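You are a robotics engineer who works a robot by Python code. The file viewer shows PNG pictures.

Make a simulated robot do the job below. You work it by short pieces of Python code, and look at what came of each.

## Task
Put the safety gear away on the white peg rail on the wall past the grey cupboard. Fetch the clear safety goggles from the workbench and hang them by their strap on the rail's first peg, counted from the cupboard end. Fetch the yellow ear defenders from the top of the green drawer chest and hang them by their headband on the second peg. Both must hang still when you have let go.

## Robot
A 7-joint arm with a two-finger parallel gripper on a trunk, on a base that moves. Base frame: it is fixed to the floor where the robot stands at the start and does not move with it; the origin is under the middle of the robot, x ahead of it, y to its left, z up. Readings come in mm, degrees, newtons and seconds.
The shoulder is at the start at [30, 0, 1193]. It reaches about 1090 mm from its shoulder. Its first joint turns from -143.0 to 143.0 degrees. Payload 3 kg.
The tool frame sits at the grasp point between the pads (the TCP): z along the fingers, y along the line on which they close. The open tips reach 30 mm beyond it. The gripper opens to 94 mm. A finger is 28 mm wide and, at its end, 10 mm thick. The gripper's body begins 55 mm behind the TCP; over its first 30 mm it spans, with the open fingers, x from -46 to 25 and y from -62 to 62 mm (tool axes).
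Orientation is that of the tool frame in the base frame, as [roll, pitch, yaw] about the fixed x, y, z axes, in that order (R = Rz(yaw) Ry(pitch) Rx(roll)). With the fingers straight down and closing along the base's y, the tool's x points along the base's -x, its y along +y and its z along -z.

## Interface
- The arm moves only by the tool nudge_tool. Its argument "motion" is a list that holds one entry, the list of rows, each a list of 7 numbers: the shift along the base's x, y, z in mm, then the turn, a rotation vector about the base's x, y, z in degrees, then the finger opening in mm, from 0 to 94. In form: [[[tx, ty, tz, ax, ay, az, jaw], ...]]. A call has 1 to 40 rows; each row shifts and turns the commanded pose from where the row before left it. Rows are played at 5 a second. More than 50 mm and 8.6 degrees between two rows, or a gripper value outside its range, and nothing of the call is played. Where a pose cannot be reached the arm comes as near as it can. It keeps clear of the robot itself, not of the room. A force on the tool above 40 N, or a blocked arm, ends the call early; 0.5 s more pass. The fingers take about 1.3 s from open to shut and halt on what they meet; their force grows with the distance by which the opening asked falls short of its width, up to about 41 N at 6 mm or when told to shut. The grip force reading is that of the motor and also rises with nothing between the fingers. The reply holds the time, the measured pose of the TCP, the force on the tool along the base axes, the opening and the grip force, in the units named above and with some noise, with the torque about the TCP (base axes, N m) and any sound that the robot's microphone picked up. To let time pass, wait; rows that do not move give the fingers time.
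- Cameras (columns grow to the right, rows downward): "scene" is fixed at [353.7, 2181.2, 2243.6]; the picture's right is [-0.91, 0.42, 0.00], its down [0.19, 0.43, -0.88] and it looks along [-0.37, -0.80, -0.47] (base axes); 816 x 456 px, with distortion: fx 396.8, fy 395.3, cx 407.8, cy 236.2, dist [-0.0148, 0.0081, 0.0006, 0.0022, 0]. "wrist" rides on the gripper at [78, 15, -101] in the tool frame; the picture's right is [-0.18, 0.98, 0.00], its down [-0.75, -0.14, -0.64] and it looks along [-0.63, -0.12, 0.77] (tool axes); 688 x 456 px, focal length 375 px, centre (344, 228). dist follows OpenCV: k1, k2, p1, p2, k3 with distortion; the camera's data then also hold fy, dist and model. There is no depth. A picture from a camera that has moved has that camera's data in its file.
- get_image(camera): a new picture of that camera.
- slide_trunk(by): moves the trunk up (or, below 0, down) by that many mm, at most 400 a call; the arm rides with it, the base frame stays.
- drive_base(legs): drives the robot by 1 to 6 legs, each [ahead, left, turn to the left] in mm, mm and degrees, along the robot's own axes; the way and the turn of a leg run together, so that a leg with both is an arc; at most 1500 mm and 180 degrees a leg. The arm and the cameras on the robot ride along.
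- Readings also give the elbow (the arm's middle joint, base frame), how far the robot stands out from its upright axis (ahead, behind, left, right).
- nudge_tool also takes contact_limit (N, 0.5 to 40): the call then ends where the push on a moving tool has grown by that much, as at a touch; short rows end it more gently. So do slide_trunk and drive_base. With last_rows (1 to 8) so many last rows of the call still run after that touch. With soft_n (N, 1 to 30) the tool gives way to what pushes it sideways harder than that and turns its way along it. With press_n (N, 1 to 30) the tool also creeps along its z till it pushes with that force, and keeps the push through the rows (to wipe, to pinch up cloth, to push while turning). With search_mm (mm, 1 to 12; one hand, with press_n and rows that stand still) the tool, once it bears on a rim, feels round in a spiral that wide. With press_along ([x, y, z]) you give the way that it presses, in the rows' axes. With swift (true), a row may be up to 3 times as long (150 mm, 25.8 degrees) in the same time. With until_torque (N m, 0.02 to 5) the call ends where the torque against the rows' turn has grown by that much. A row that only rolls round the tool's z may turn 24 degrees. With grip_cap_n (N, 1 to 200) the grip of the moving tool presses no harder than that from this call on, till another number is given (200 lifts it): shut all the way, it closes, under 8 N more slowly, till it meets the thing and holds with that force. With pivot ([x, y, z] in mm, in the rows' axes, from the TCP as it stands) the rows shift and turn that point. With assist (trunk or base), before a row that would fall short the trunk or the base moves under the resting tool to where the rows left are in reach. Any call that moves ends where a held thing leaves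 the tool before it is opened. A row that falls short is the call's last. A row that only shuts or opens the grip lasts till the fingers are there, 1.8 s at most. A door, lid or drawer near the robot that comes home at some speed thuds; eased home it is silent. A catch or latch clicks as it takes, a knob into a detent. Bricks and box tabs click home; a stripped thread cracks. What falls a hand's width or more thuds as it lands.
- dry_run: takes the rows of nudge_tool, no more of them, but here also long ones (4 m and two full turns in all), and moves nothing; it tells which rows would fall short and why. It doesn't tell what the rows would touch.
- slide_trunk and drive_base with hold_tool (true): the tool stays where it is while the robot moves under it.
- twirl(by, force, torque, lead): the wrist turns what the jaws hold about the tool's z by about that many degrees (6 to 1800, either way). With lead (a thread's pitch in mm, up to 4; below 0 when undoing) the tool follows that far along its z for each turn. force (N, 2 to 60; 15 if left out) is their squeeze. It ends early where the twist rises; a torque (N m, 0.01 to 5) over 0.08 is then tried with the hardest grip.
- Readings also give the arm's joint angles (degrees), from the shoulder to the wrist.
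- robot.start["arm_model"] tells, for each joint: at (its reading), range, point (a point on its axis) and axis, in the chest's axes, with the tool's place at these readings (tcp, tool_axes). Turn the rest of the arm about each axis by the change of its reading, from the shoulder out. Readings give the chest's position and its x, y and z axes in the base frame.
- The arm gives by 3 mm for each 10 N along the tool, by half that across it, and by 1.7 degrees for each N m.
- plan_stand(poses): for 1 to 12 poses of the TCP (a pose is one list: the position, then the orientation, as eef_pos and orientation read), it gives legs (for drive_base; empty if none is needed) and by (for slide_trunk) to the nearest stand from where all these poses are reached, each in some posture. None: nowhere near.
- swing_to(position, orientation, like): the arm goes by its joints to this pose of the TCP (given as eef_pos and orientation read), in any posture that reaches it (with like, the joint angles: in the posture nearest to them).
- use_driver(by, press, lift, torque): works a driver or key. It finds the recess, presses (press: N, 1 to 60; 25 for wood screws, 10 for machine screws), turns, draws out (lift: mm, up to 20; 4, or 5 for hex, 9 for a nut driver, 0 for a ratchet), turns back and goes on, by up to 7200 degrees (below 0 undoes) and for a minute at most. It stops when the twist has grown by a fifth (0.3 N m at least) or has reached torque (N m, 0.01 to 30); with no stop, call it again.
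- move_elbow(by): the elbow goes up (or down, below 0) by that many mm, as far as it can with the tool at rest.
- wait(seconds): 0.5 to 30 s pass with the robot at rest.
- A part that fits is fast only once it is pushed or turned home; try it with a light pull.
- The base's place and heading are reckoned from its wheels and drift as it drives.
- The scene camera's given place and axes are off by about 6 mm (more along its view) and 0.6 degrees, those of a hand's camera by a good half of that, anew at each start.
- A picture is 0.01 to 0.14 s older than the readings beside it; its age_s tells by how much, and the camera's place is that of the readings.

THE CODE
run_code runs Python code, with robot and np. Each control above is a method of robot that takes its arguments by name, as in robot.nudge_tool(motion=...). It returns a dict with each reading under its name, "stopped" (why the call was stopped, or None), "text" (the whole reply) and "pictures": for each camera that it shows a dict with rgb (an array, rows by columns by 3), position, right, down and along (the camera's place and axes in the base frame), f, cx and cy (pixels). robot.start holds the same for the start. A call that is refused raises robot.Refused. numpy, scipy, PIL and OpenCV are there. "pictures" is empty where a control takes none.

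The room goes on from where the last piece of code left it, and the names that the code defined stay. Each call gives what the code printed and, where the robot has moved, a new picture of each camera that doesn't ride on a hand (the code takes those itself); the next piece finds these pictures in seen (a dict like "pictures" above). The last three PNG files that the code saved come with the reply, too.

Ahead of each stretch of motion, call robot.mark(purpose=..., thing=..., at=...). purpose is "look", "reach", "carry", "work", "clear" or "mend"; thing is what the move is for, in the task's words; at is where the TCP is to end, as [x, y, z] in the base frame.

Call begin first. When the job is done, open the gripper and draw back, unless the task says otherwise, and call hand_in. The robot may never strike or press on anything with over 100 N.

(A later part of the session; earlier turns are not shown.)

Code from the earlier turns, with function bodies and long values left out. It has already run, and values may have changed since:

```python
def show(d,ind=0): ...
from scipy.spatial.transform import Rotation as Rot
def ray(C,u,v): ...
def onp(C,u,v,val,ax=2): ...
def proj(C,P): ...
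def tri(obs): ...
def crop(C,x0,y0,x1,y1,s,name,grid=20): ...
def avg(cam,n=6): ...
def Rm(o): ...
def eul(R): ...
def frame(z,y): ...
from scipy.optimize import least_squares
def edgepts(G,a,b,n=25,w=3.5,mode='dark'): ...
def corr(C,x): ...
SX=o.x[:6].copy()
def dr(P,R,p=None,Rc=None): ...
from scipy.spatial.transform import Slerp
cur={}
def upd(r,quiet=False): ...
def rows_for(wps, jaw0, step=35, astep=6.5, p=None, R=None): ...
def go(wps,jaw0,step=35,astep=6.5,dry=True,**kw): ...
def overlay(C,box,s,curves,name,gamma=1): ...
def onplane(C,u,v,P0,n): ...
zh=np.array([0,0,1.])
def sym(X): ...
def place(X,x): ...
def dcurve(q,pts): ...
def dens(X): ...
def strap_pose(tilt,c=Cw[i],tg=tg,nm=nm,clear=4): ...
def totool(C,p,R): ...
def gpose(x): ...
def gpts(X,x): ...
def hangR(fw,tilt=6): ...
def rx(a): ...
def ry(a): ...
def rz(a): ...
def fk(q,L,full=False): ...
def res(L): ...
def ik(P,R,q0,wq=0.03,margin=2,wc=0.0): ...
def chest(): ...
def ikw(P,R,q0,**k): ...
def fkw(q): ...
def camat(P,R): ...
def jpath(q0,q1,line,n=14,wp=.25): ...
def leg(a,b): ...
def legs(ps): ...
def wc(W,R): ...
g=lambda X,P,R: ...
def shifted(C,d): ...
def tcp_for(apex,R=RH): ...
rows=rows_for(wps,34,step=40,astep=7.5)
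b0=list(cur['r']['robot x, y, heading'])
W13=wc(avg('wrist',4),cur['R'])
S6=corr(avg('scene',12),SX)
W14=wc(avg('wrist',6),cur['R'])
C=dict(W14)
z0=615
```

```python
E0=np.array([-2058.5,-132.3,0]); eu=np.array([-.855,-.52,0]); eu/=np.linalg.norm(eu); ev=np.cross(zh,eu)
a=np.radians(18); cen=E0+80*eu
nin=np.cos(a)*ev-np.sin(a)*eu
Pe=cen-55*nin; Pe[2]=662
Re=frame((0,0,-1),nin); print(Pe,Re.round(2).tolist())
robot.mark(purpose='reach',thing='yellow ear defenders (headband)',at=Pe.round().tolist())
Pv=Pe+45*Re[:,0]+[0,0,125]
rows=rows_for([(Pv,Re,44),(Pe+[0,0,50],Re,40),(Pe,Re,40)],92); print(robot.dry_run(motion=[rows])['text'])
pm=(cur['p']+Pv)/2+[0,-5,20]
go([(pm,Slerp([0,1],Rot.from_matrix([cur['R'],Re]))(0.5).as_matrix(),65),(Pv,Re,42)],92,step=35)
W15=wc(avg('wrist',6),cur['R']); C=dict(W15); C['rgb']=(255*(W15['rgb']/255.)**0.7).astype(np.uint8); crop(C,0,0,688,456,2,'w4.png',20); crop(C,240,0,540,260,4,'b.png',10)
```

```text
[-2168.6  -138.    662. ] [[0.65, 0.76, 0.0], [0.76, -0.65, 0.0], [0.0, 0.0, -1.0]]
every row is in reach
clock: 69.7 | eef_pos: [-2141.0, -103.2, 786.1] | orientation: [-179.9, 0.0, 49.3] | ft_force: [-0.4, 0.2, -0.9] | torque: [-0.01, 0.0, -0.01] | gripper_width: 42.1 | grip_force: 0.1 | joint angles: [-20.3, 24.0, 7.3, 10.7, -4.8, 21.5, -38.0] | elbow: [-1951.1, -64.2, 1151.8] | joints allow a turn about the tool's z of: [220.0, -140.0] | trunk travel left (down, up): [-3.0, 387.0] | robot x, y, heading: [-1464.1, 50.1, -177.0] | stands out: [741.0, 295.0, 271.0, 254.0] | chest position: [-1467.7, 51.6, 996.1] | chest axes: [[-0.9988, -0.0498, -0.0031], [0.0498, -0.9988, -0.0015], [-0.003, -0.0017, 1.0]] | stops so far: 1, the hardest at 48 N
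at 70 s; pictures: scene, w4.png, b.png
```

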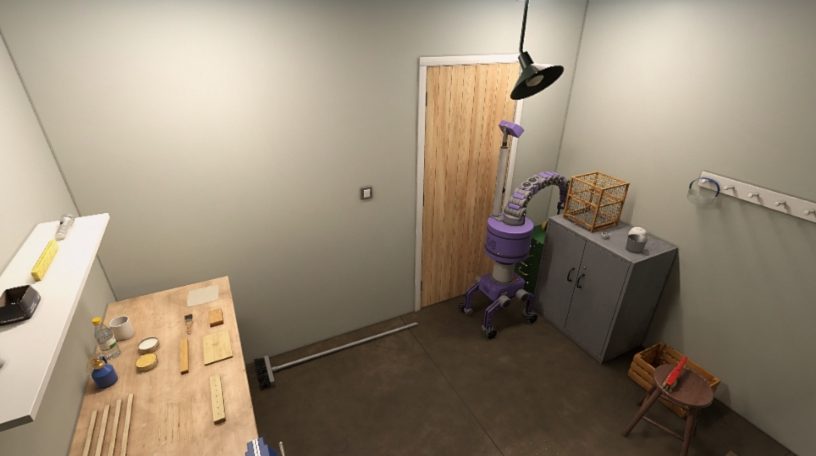

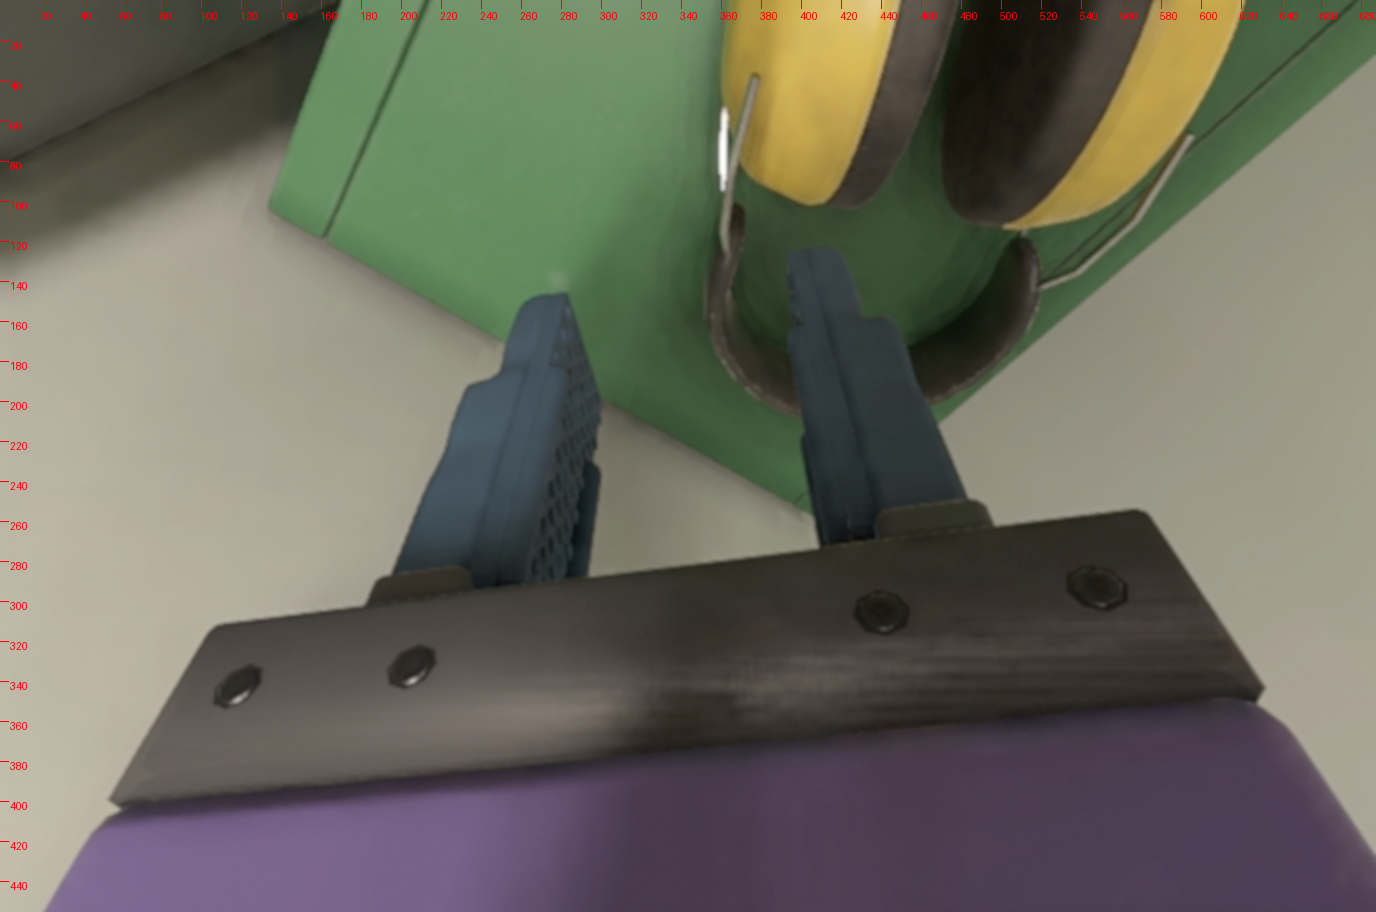

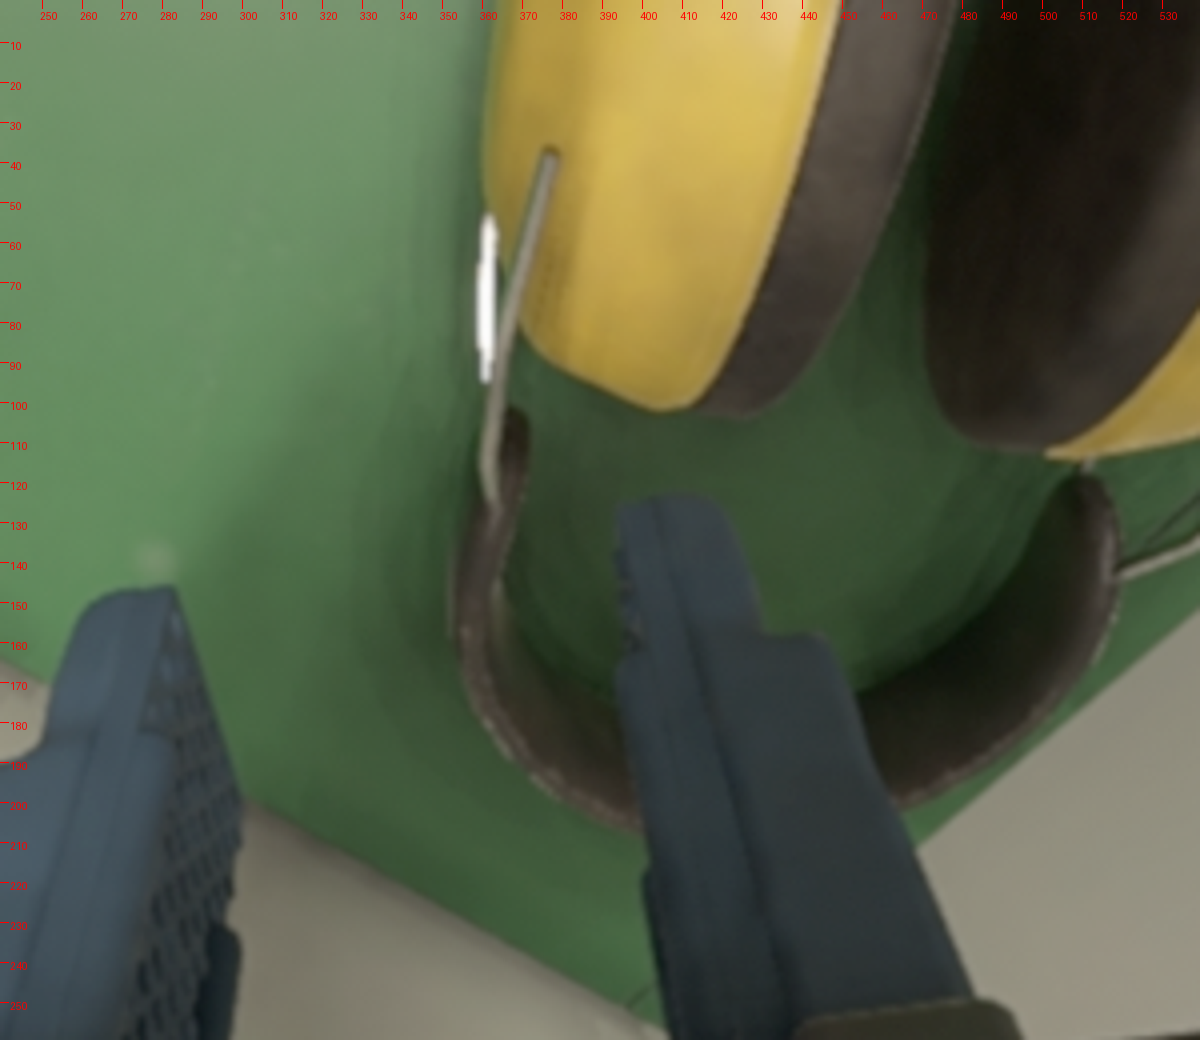

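```python
print('spot',tri([(W13,386.3,192.8),(W14,394.5,258),(W15,278,139)]))
print('corner',tri([(W13,342,214),(W15,133,104)]))
print('wire R',tri([(W13,402,174),(W14,415,243),(W15,362,127)]))
print('wire L',tri([(W13,454.5,143),(W15,518,143.5)]))
print('wireL2',tri([(W13,441,123),(W15,595,68)]))
top15=[(360,134),(358,150),(359,168),(366,186),(380,198),(397,205),(466,198),(485,190),(502,178),(513,163),(517,148)]
top14=[(417,246),(424,253),(440,257.3),(460,254),(478,243.5)]
top13=[(404,177),(410,183),(424,186.7),(440,183.7),(451,176.5),(457,168)]
low15=[(370,110),(368,130),(366,148),(372,160),(391,172),(455,172),(475,162),(490,148),(500,128)]
low14=[(440,241),(455,238),(465,233),(472,227.5)]
low13=[(421,176.5),(435,174),(446,168),(453,158)]
th=np.radians(np.linspace(-115,115,900))
def bandframe(x):
    R=rz(np.radians(x[3]))@ry(np.radians(x[4])); return np.array(x[:3]),R
def band(x,side,dr=0):
    c,R=bandframe(x); return np.stack([(x[5]+dr)*np.cos(th),(x[6]+dr)*np.sin(th),side*x[7]+0*th],1)@R.T+c
def res(x):
    r=[]
    for W,tp,lw in ((W15,top15,low15),(W14,top14,low14),(W13,top13,low13)):
        r+=dcurve(proj(W,band(x,1)),tp)+dcurve(proj(W,band(x,-1,-2)),lw)
    return np.r_[r,(x[3]-211.3)/1,(x[4]-8)/3,(x[5]-x[6])/4]
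o=least_squares(res,[cen[0],cen[1],648,211.3,8,55,55,17]); BX=o.x; print(BX,o.fun)
print('lowest',band(BX,-1)[:,2].min(),'top',band(BX,1)[:,2].min(),band(BX,1)[:,2].max())
overlay(W15,(240,0,540,260),4,[(band(BX,1),'lime'),(band(BX,-1,-2),'red')],'b.png',.6)
overlay(W14,(340,130,520,290),6,[(band(BX,1),'lime'),(band(BX,-1,-2),'red')],'a.png',.6)
```

```text
spot (array([-2217.7,   -96. ,   613.2]), [2.462697722003961, 2.0669369670145787, 1.203224757493763])
corner (array([-2264.7,     3. ,   607.1]), [2.1881837740883356, 2.188183774088364])
wire R (array([-2155.5,  -127.7,   648.3]), [2.9122548277048033, 3.177446850663617, 3.3834608353294473])
wire L (array([-2098.9,  -221.6,   651.3]), [0.17493108989106734, 0.17493108989130535])
wireL2 (array([-2044.3,  -192.1,   682.1]), [1.3705582138865438, 1.3705582138868402])
[-2136.4  -179.4   643.1   209.8    14.4    56.     52.9    15. ] [ 4.2  1.4  0.9  2.4  1.8  1.   1.4  0.5  2.1  1.7  0.7  3.7  5.9  0.2  1.   0.8  0.2  0.6  0.2  2.1  2.4  0.7  0.3  0.4  2.1  0.3  0.2  0.4  1.1  0.6  1.9
  2.2  1.6  1.4  1.7  0.9  0.1  0.9  0.7 -1.5  2.1  0.8]
lowest 614.643786634421 top 643.7975380276218 663.6040893005402
at 70 s; pictures: b.png, a.png
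```

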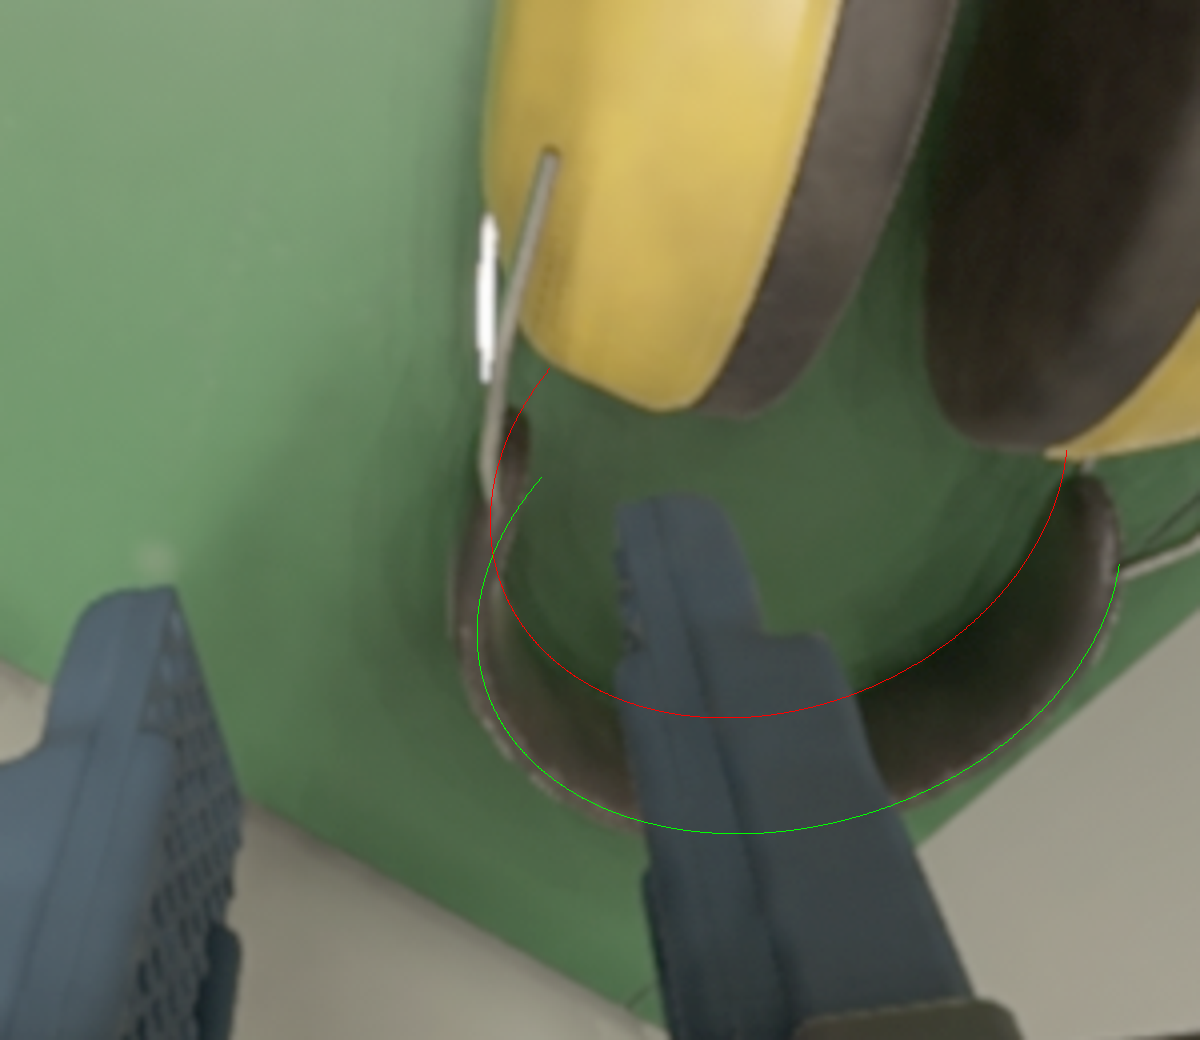

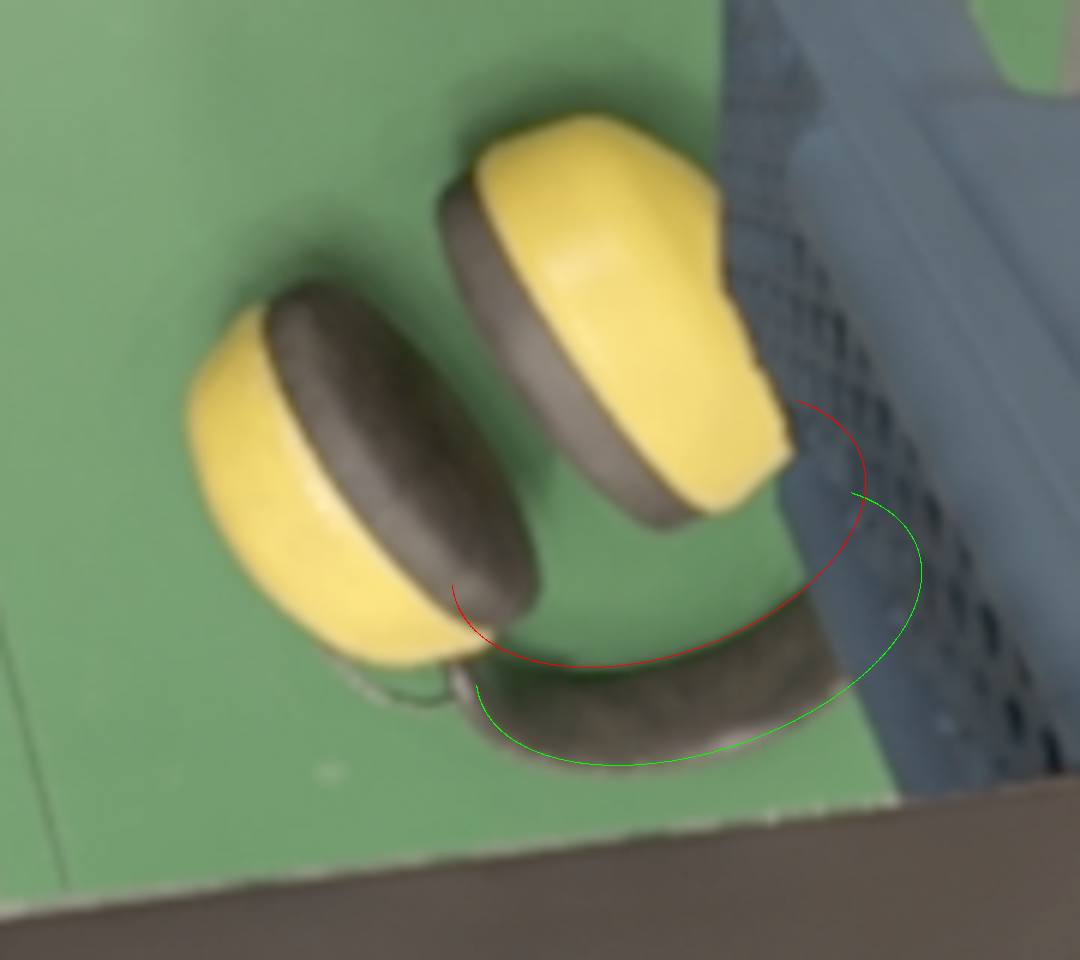

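```python
BX2=BX.copy(); BX2[3]=210.5; BX2[4]=11.5; BX2[2]=641; BX2[5]=56; BX2[6]=54.5
cE,RE=bandframe(BX2)
tq=np.radians(-68); gp=cE+RE@[56*np.cos(tq),54.5*np.sin(tq),0]; nin=-(RE@[np.cos(tq),np.sin(tq),0])
zt=-zh-nin*(-zh@nin); Re=frame(zt,nin); Pe=gp-Re[:,2]*(648-gp[2]); print(gp,Pe,Re.round(3).tolist())
robot.mark(purpose='reach',thing='yellow ear defenders (headband)',at=Pe.round().tolist())
rows=rows_for([(Pe-50*Re[:,2],Re,38),(Pe,Re,38)],42); t=robot.dry_run(motion=[rows])['text']; print(t)
if 'every' in t:
    go([(Pe-80*Re[:,2]+8*Re[:,0],Re,40),(Pe-48*Re[:,2],Re,38)],42,step=22)
    go([(Pe,Re,38)],38,step=12,contact_limit=4)
W16=wc(avg('wrist',4),cur['R']); overlay(W16,(0,0,688,456),2,[(band(BX2,1),'lime'),(band(BX2,-1,-2),'red'),(gp[None],'yellow')],'w4.png',.7)
```

```text
[-2179.8  -146.3   636.8] [-2180.5  -145.8   648. ] [[0.614, 0.787, 0.059], [0.789, -0.613, -0.046], [0.0, 0.075, -0.997]]
would fall short: row 5 (row 5: joint 2 at its end (1 is at the shoulder); short by 11.0 mm and 0.0 degrees; no clear posture reaches the last pose from here; it does with the base 100.0 mm ahead and 0.0 to the left; it does with the tool turned by [9.0, 12.0, 0.0] degrees about the base axes; with assist the robot looks for a place from which the rows are in reach)
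at 70 s; pictures: scene, w4.png
```

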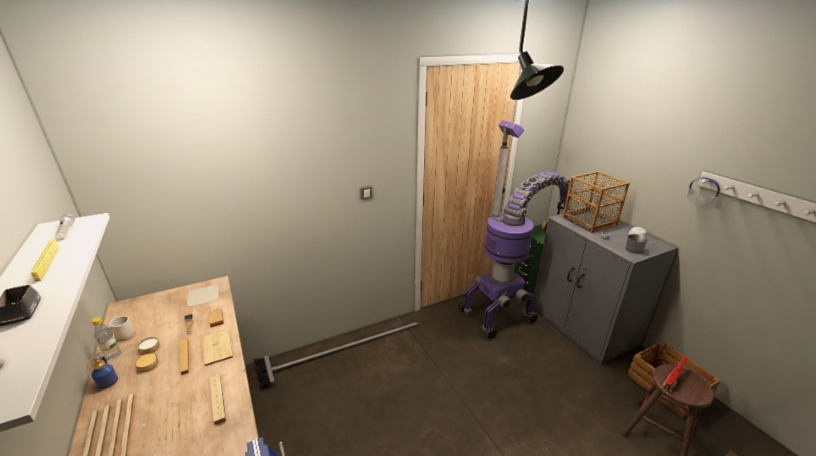

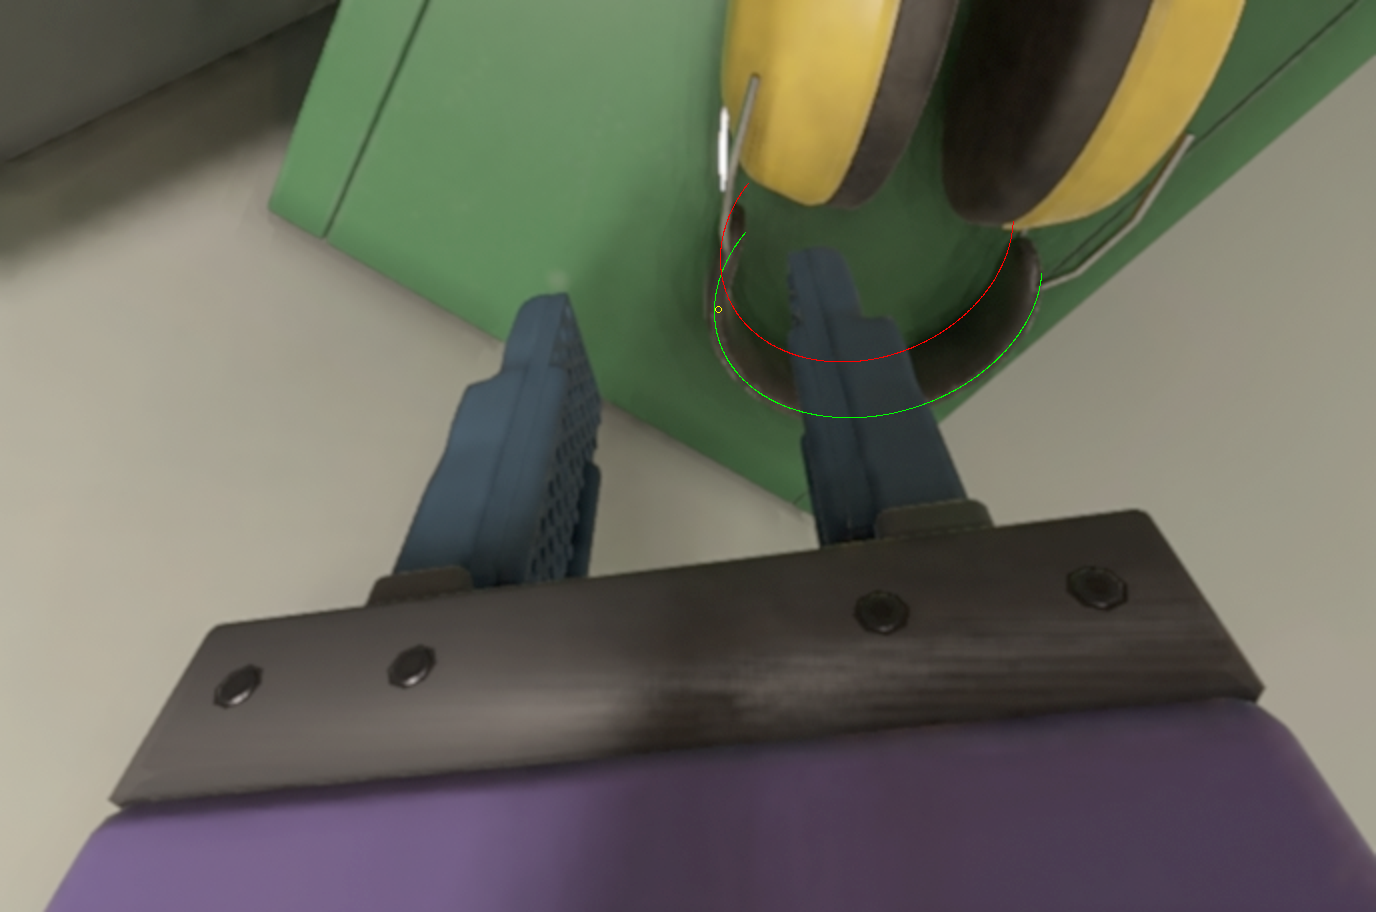

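```python
Re0=Re.copy(); ok=None
for tl in (6,9,12,15):
    t=np.radians(tl); Re=frame(np.cos(t)*Re0[:,2]-np.sin(t)*Re0[:,0],nin)
    zt_=618+30*np.cos(t)+14*np.sin(t); Pe=gp-Re[:,2]*(zt_-gp[2])/np.cos(t)
    rows=rows_for([(Pe-48*Re0[:,2],Re,38),(Pe+[-5,-2,-3],Re,38)],42); tx=robot.dry_run(motion=[rows])['text']; print(tl,Pe,tx[:90])
    if 'every' in tx: ok=tl; break
if ok:
    robot.mark(purpose='reach',thing='yellow ear defenders (headband)',at=Pe.round().tolist())
    go([(Pe-80*Re0[:,2]+10*Re[:,0],Re,40),(Pe-48*Re0[:,2],Re,38)],42,step=22)
    go([(Pe,Re,38)],38,step=12,contact_limit=4)
    W16=wc(avg('wrist',4),cur['R']); overlay(W16,(0,0,688,456),2,[(band(BX2,1),'lime'),(band(BX2,-1,-2),'red'),(gp[None],'yellow')],'w4.png',.7)
```

```text
6 [-2179.7  -144.7   649.3] every row is in reach
clock: 71.5 | eef_pos: [-2180.8, -142.0, 697.6] | orientation: [175.3, 5.9, 51.8] | ft_force: [-0.8, -1.2, 0.5] | torque: [-0.02, -0.01, 0.01] | gripper_width: 37.7 | grip_force: 0.0 | joint angles: [-19.0, 31.2, 6.2, 3.4, 8.6, 23.9, -45.1] | elbow: [-1976.4, -71.5, 1038.9] | joints allow a turn about the tool's z of: [220.0, -140.0] | trunk travel left (down, up): [-3.0, 387.0] | robot x, y, heading: [-1464.0, 50.1, -177.0] | stands out: [779.0, 295.0, 271.0, 254.0] | chest position: [-1468.0, 51.5, 996.1] | chest axes: [[-0.9988, -0.0498, -0.0034], [0.0498, -0.9988, -0.0017], [-0.0033, -0.0018, 1.0]] | stops so far: 1, the hardest at 48 N
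clock: 74.2 | eef_pos: [-2178.1, -145.5, 653.5] | orientation: [176.0, 5.9, 51.8] | ft_force: [0.0, 0.1, 1.0] | torque: [0.0, 0.01, -0.03] | gripper_width: 37.7 | grip_force: 0.1 | joint angles: [-18.4, 33.4, 5.4, 1.9, 9.4, 23.6, -44.4] | elbow: [-1975.0, -72.5, 992.2] | joints allow a turn about the tool's z of: [210.0, -140.0] | trunk travel left (down, up): [-3.0, 387.0] | robot x, y, heading: [-1463.9, 50.1, -177.0] | stands out: [778.0, 295.0, 271.0, 254.0] | chest position: [-1467.6, 51.6, 996.1] | chest axes: [[-0.9988, -0.0498, -0.0032], [0.0498, -0.9988, -0.0015], [-0.0031, -0.0017, 1.0]] | stops so far: 1, the hardest at 48 N | stopped in row 6: the force on the tool changed by as much as was asked; the commanded pose now lies on the row's line, as far along as the tool got
at 74 s; pictures: scene, w4.png
```

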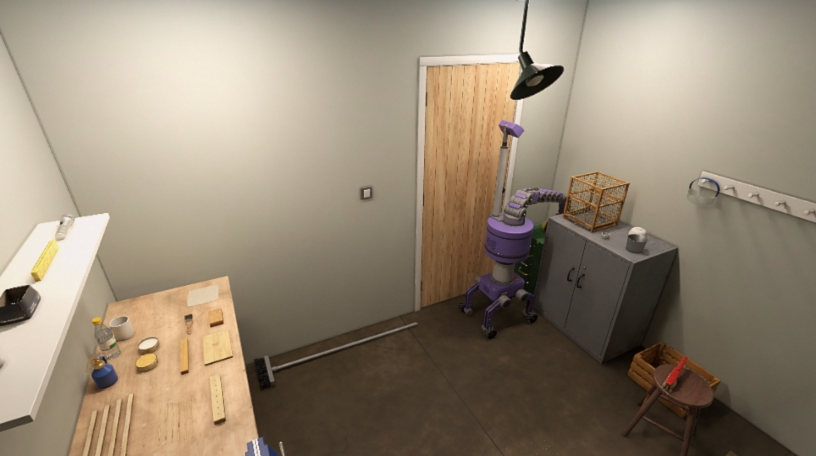

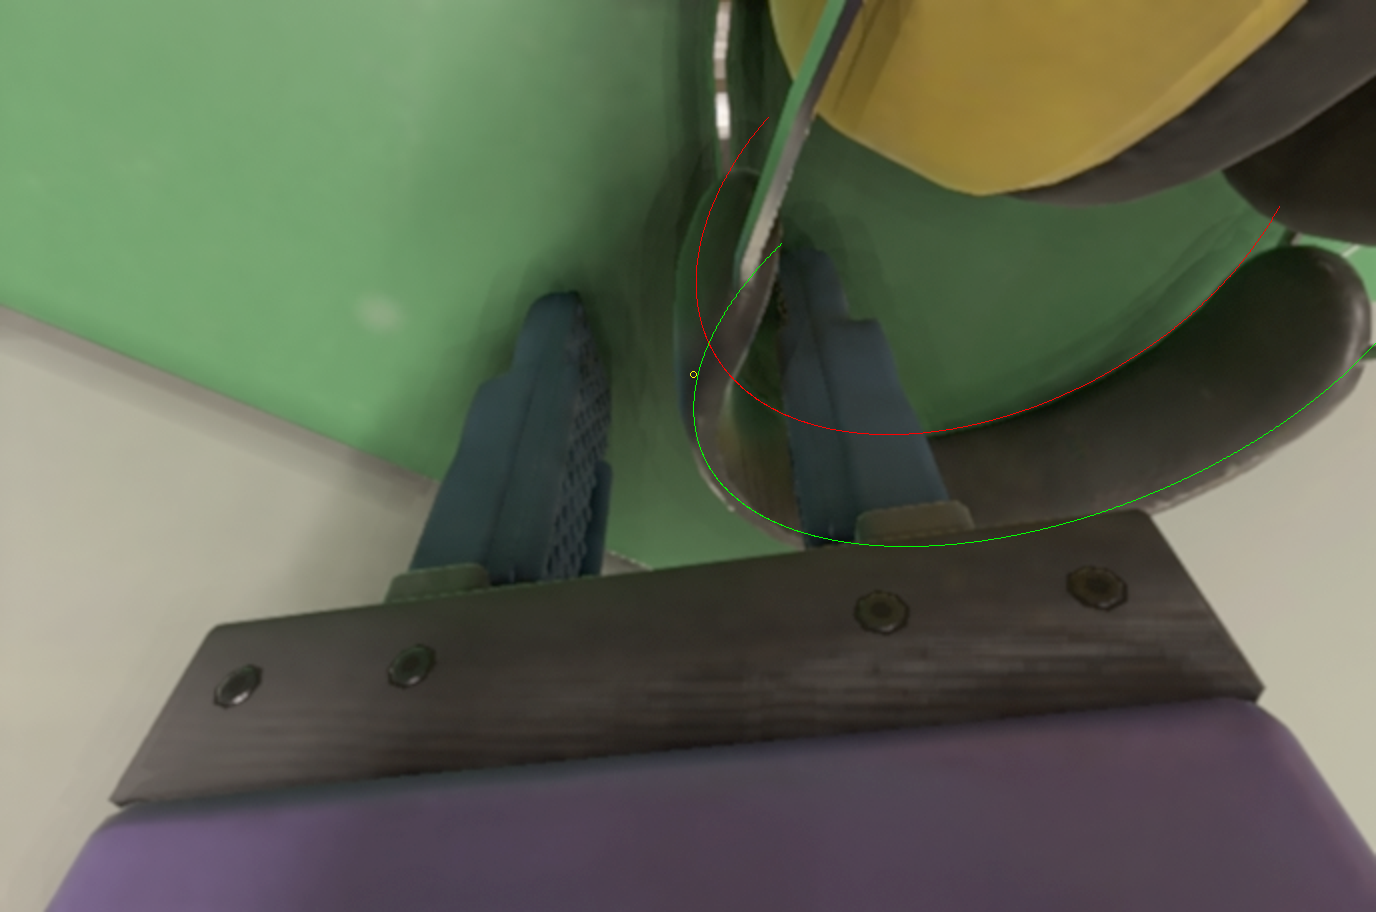

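```python
print('spot',tri([(W14,394.5,258),(W15,278,139),(W16,188.5,156.5)]),tri([(W15,278,139),(W16,188.5,156.5)]))
upd(robot.nudge_tool(motion=[[[0,0,1,0,0,0,28],[0,0,1,0,0,0,18]]+[[0,0,0,0,0,0,j] for j in (10,0,0,0)]],grip_cap_n=200))
W17=wc(avg('wrist',4),cur['R']); overlay(W17,(0,0,688,456),2,[(band(BX2,1),'lime'),(band(BX2,-1,-2),'red'),(gp[None],'yellow')],'w4.png',.7)
```

```text
spot (array([-2217.4,   -96.1,   615.9]), [2.3089593923928105, 0.2716773087919541, 2.35410903916102]) (array([-2217.6,   -97.2,   616.4]), [1.2141249370345615, 1.2141249370344915])
clock: 75.8 | eef_pos: [-2179.4, -144.1, 657.3] | orientation: [175.6, 5.8, 51.7] | ft_force: [-0.5, -0.1, 2.3] | mean force: [-0.22, -0.31, 1.78] | torque: [-0.06, -0.32, -0.03] | gripper_width: 13.5 | grip_force: 39.6 | joint angles: [-18.3, 33.3, 5.4, 1.8, 9.6, 23.8, -44.5] | elbow: [-1974.5, -71.6, 993.5] | joints allow a turn about the tool's z of: [210.0, -140.0] | trunk travel left (down, up): [-3.0, 387.0] | robot x, y, heading: [-1464.0, 50.1, -177.0] | stands out: [778.0, 295.0, 271.0, 254.0] | chest position: [-1467.8, 51.6, 996.2] | chest axes: [[-0.9988, -0.0498, -0.0032], [0.0498, -0.9988, -0.0016], [-0.0032, -0.0017, 1.0]] | stops so far: 1, the hardest at 48 N
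at 76 s; pictures: scene, w4.png
```

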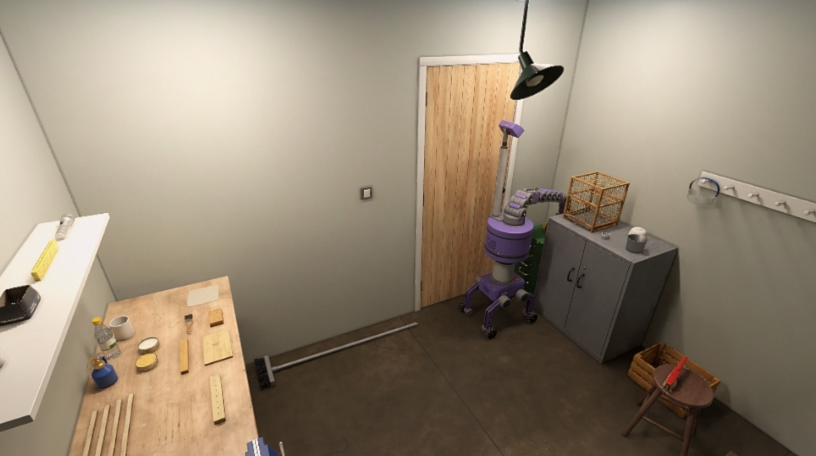

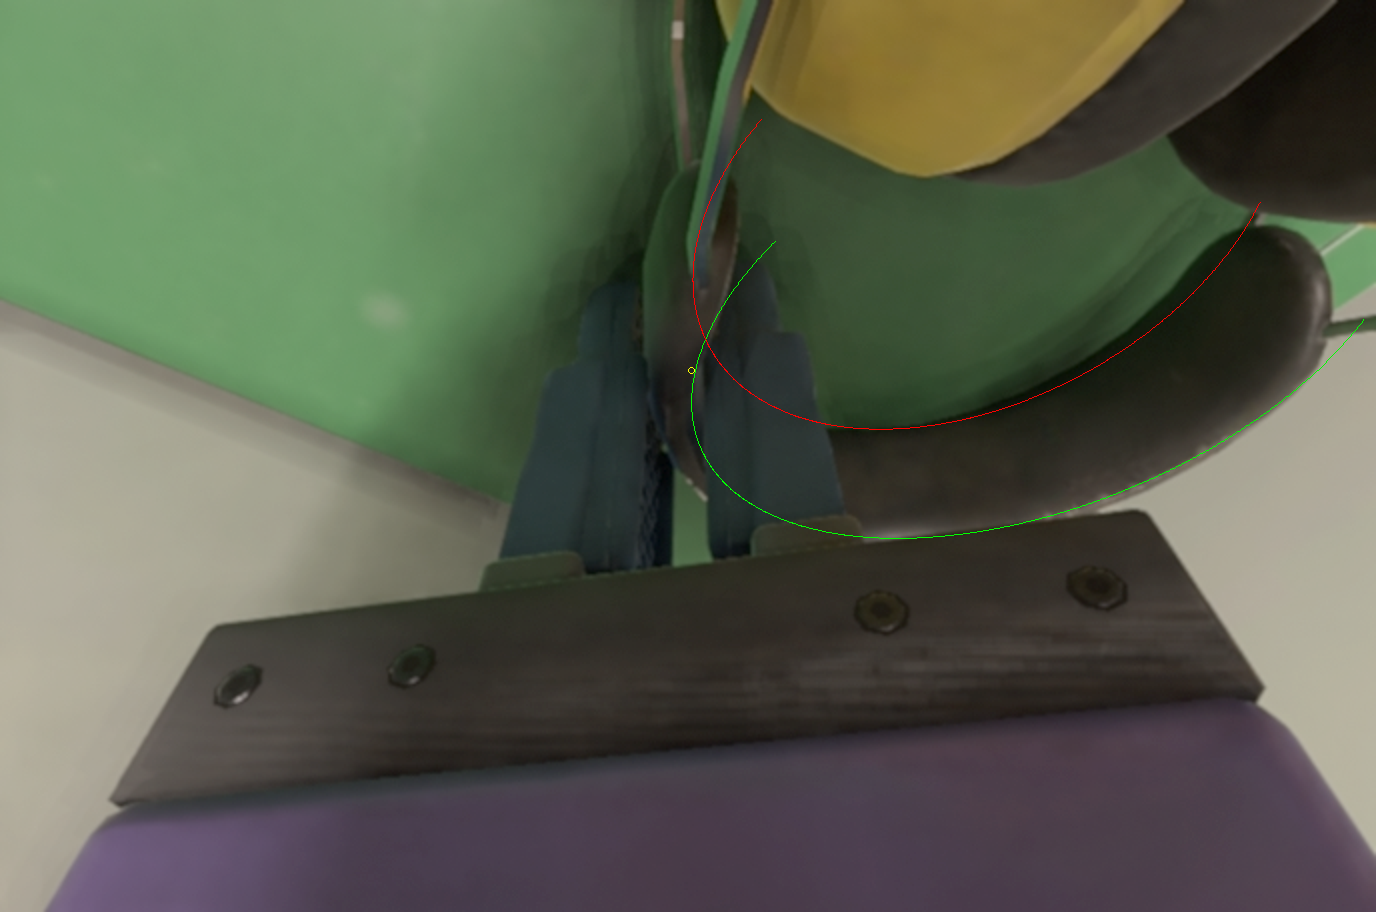

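```python
pg2,Rg2=cur['p'].copy(),cur['R'].copy()
robot.mark(purpose='carry',thing='yellow ear defenders',at=(pg2+[25,12,70]).round().tolist())
go([(pg2+[2,1,25],Rg2,0),(pg2+[25,12,70],Rg2,0)],0,step=14)
W18=wc(avg('wrist',4),cur['R']); WT18=totool(W18,cur['p'],cur['R'])
C=dict(W18); C['rgb']=(255*(W18['rgb']/255.)**0.7).astype(np.uint8); crop(C,0,0,688,456,2,'w4.png',20); crop(C,300,0,688,290,4,'b.png',10)
```

```text
clock: 77.7 | eef_pos: [-2155.7, -133.3, 724.4] | orientation: [176.3, 6.2, 51.8] | ft_force: [-0.1, -0.2, -2.3] | torque: [-0.05, 0.24, -0.02] | gripper_width: 13.4 | grip_force: 39.1 | joint angles: [-18.3, 27.1, 6.0, 9.1, 6.0, 20.0, -45.7] | elbow: [-1964.7, -65.9, 1096.6] | joints allow a turn about the tool's z of: [220.0, -140.0] | trunk travel left (down, up): [-3.0, 387.0] | robot x, y, heading: [-1464.0, 50.1, -177.0] | stands out: [750.0, 295.0, 271.0, 254.0] | chest position: [-1468.1, 51.5, 996.1] | chest axes: [[-0.9988, -0.0498, -0.0036], [0.0498, -0.9988, -0.0016], [-0.0036, -0.0018, 1.0]] | stops so far: 1, the hardest at 48 N
at 78 s; pictures: scene, w4.png, b.png
```

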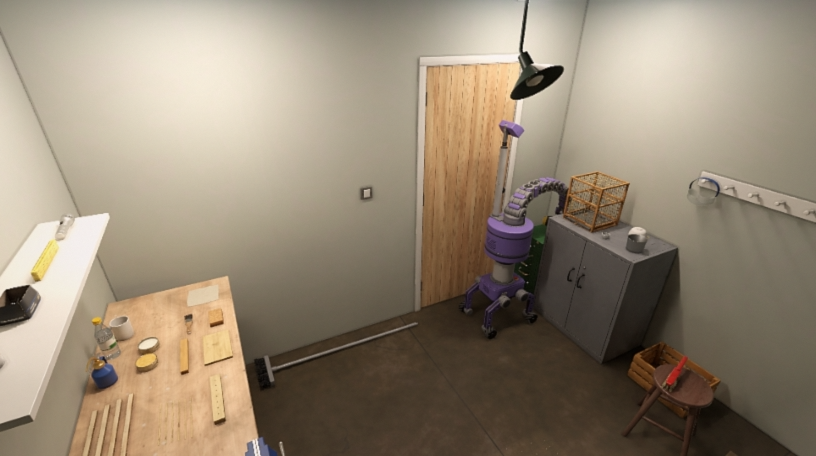

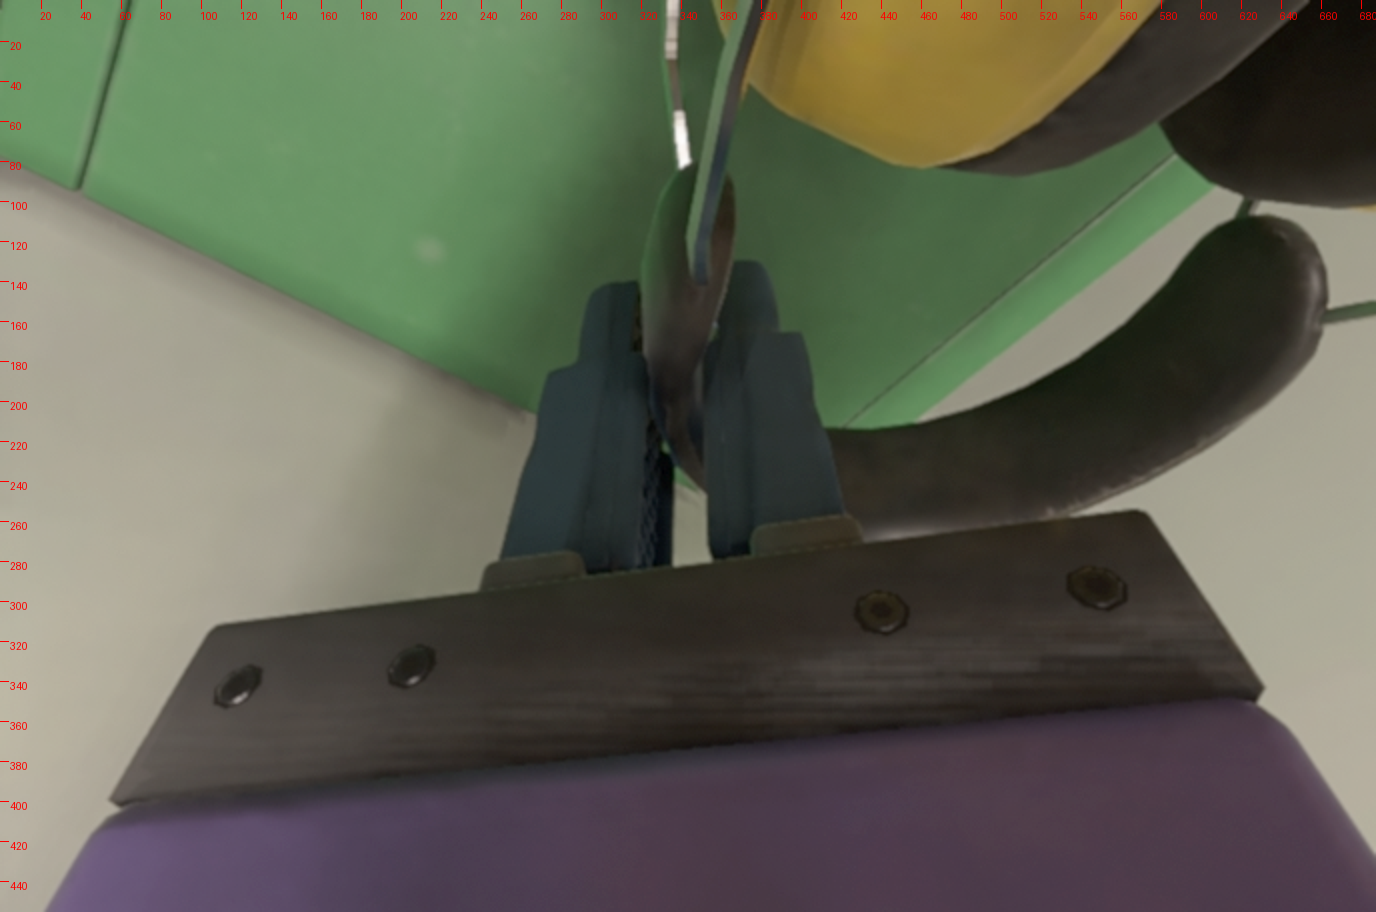

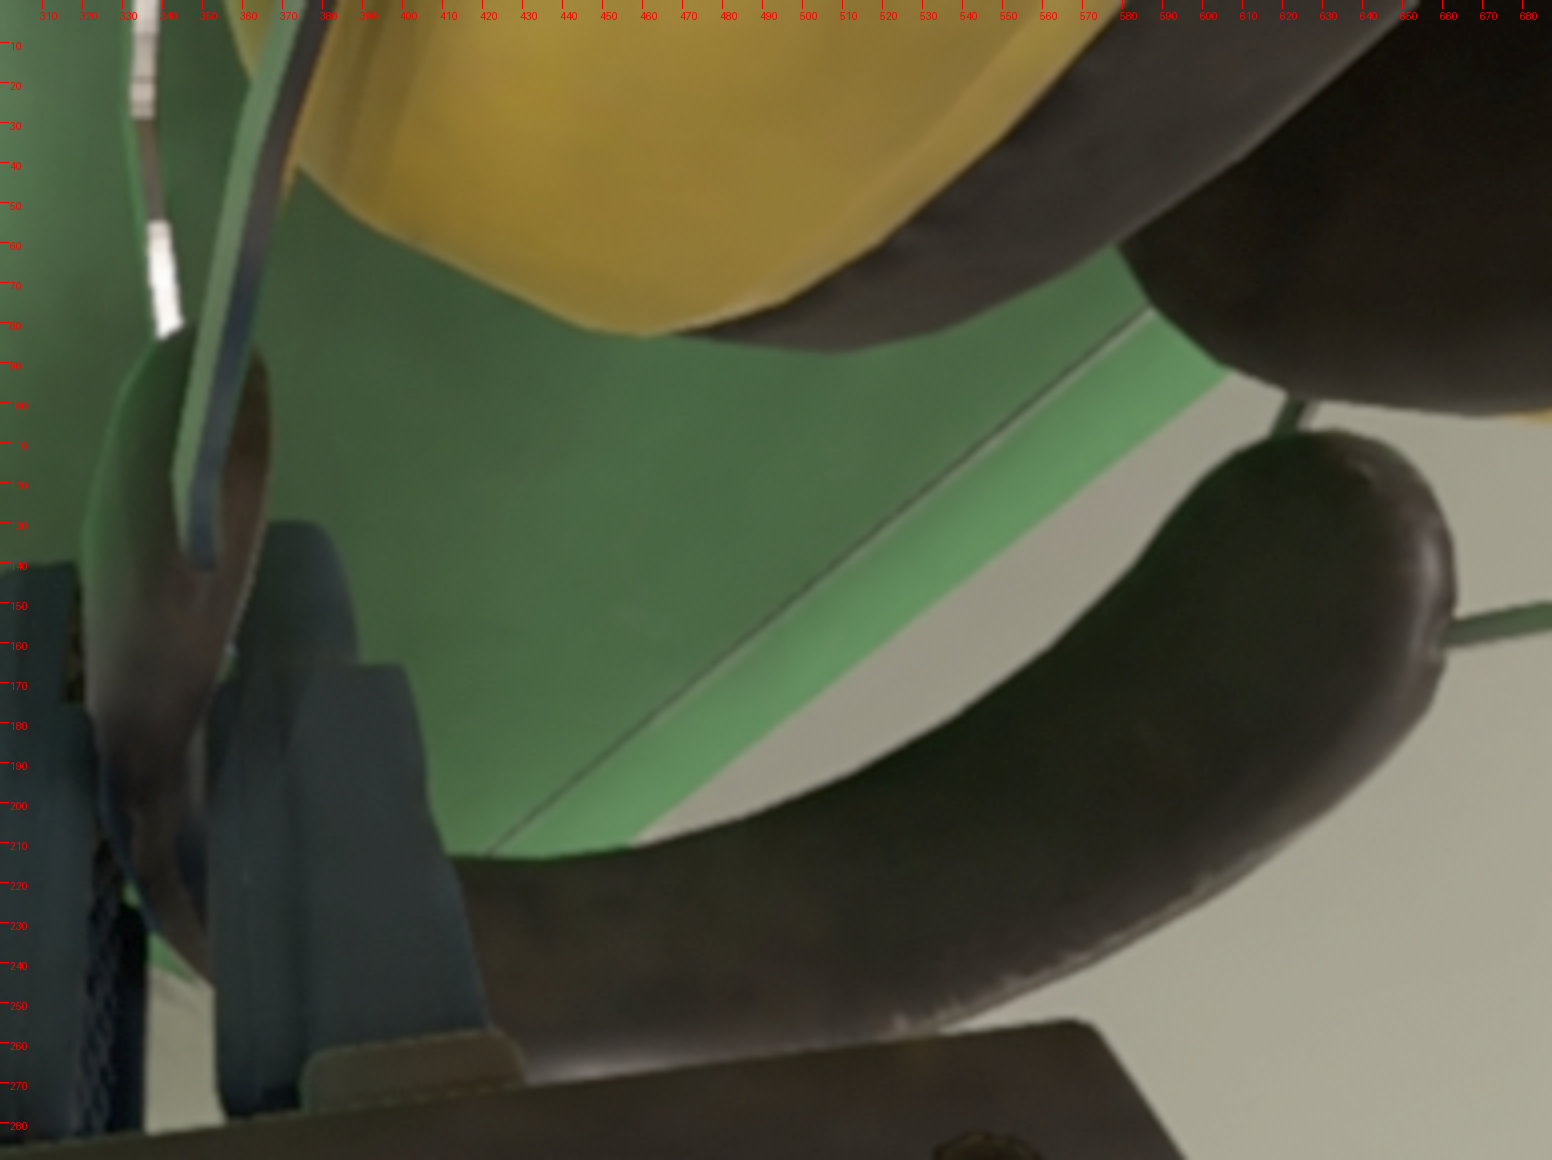

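```python
cE2=cE+[0,0,3]
R_te0=Rg2.T@RE; t_te0=Rg2.T@(cE2-pg2)
def epose(x): return Rot.from_rotvec(x[:3],degrees=True).as_matrix()@R_te0, t_te0+x[3:6]
def arc(side,dr=0): return np.stack([(56+dr)*np.cos(th),(54.5+dr)*np.sin(th),side*15.5+0*th],1)
top18=[(440,266),(480,262),(520,256),(560,240),(600,220),(635,196),(654,172),(336,205),(340,225),(340,185)]
low18=[(415,213),(440,213),(470,207),(510,193),(540,178),(565,158),(588,132)]
def res(x):
    R,t=epose(x); r=dcurve(proj(WT18,arc(1)@R.T+t),top18)+dcurve(proj(WT18,arc(-1,-2)@R.T+t),low18)
    c=arc(0)@R.T+t; k=np.argmin(c[:,1])
    return np.r_[np.array(r)/3,(c[k,1]+2)/1.5,c[k,0]/2,x[:3]/4,x[3:]/4]
o=least_squares(res,np.zeros(6)); print(o.x,o.fun); R_te,t_te=epose(o.x)
overlay(WT18,(0,0,688,456),2,[(arc(1)@R_te.T+t_te,'lime'),(arc(-1,-2)@R_te.T+t_te,'red')],'w4.png',.7)
eap_t=R_te@[52,0,0]+t_te   # inner face of the band's crown
print('crown',eap_t,R_te.round(2).tolist())
def hangE(fw,tilt=5,roll=0):
    fw=np.array(fw,float); t=np.radians(tilt)
    u=np.cos(t)*zh+np.sin(t)*fw; zg=-np.cos(t)*fw+np.sin(t)*zh
    Rw=np.stack([u,np.cross(zg,u),zg],1)
    return Rot.from_rotvec(-fw*roll,degrees=True).as_matrix()@Rw@R_te.T
Rh2=hangE([1,0,0]); print(Rh2.round(2).tolist(),'crown',Rh2@eap_t,'cam',Rh2@[78,15,-101],'cups',Rh2@(R_te@[-75,0,0]+t_te),hangE([1,0,0],5,8)@(R_te@[-75,0,0]+t_te-eap_t))
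for lat in (-110,-60):
  for d in (34,130):
    P=np.array([825-d,lat,1410.])-Rh2@eap_t-[3,0,1176]
    print(lat,d,ik(P,Rh2,np.array([10,15,0,20,0,-20,0.]),wq=.005,wc=1))
bx_=np.array(cur['r']['robot x, y, heading']); Rb=rz(np.radians(bx_[2])); b3=np.array([bx_[0],bx_[1],0])
ue=cur['R']@R_te[:,0]; yaw=np.degrees(np.arctan2(ue[1],ue[0]))%360; print('axis heading',yaw)
Rt=rz(np.radians(192-yaw))@cur['R']
Pt=b3+Rb@[400,70,985]; print(Pt,ikw(Pt,Rt,cur['r']['joint angles'],wq=.01,wc=1))
wps=[(np.array([-2040,-105,880.]),Slerp([0,1],Rot.from_matrix([cur['R'],Rt]))(0.5).as_matrix(),0),(Pt,Rt,0)]
rows=rows_for(wps,0,step=32); print(len(rows),robot.dry_run(motion=[rows])['text'])
for P,R,_ in wps: print([(P+R@(R_te@q+t_te)).round().tolist() for q in ([-130,-65,-37],[-130,65,-37],[56,0,-15])])
```

```text
[ 1.8  0.7 -1.9  1.3 -3.   2.5] [ 1.   0.9  0.4  0.3  0.7  0.9  0.7  0.4  0.4  0.2  0.4  0.4  0.1  0.1  0.3  0.2  1.1 -0.8  0.   0.5  0.2 -0.5  0.3 -0.7  0.6]
crown [-45.   33.   33.7] [[-0.9, -0.33, -0.3], [-0.35, 0.93, 0.04], [0.26, 0.14, -0.95]]
[[0.22, -0.07, 0.97], [-0.33, 0.93, 0.14], [-0.92, -0.35, 0.18]] crown [20.7 50.3 35.9] cam [-82.6 -25.9 -95. ] cups [  9.6  50.3 -90.6] [ -11.1  -17.6 -125.3]
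-110 34 (array([ 22.4,  13. ,   0. ,  24.1, -34.6, -20.7,   3.1]), np.float64(0.0007529695220137502))
-110 130 (array([ 22.6,   9. ,  11.4,  29.8, -48.8, -21.3, -12.2]), np.float64(0.0024014141464734503))
-60 34 (array([ 17. ,  12.2,   0.1,  25.3, -28.5, -20.7,  -1.9]), np.float64(0.000963671014893213))
-60 130 (array([ 17.2,   8.1,  12. ,  31.1, -41.9, -21.5, -19.2]), np.float64(0.0031992683675291693))
axis heading 211.7235750450502
[-1859.8   -40.7   985. ] (array([ -7.5,   2.7,  -0.3,  31.8,   9.9,  13.5, -29.1]), np.float64(0.00872179455066435))
14 every row is in reach
[[-1905.0, -32.0, 854.0], [-1856.0, -153.0, 848.0], [-2054.0, -163.0, 838.0]]
[[-1715.0, 8.0, 959.0], [-1687.0, -119.0, 953.0], [-1883.0, -96.0, 943.0]]
at 78 s; pictures: scene, w4.png
```

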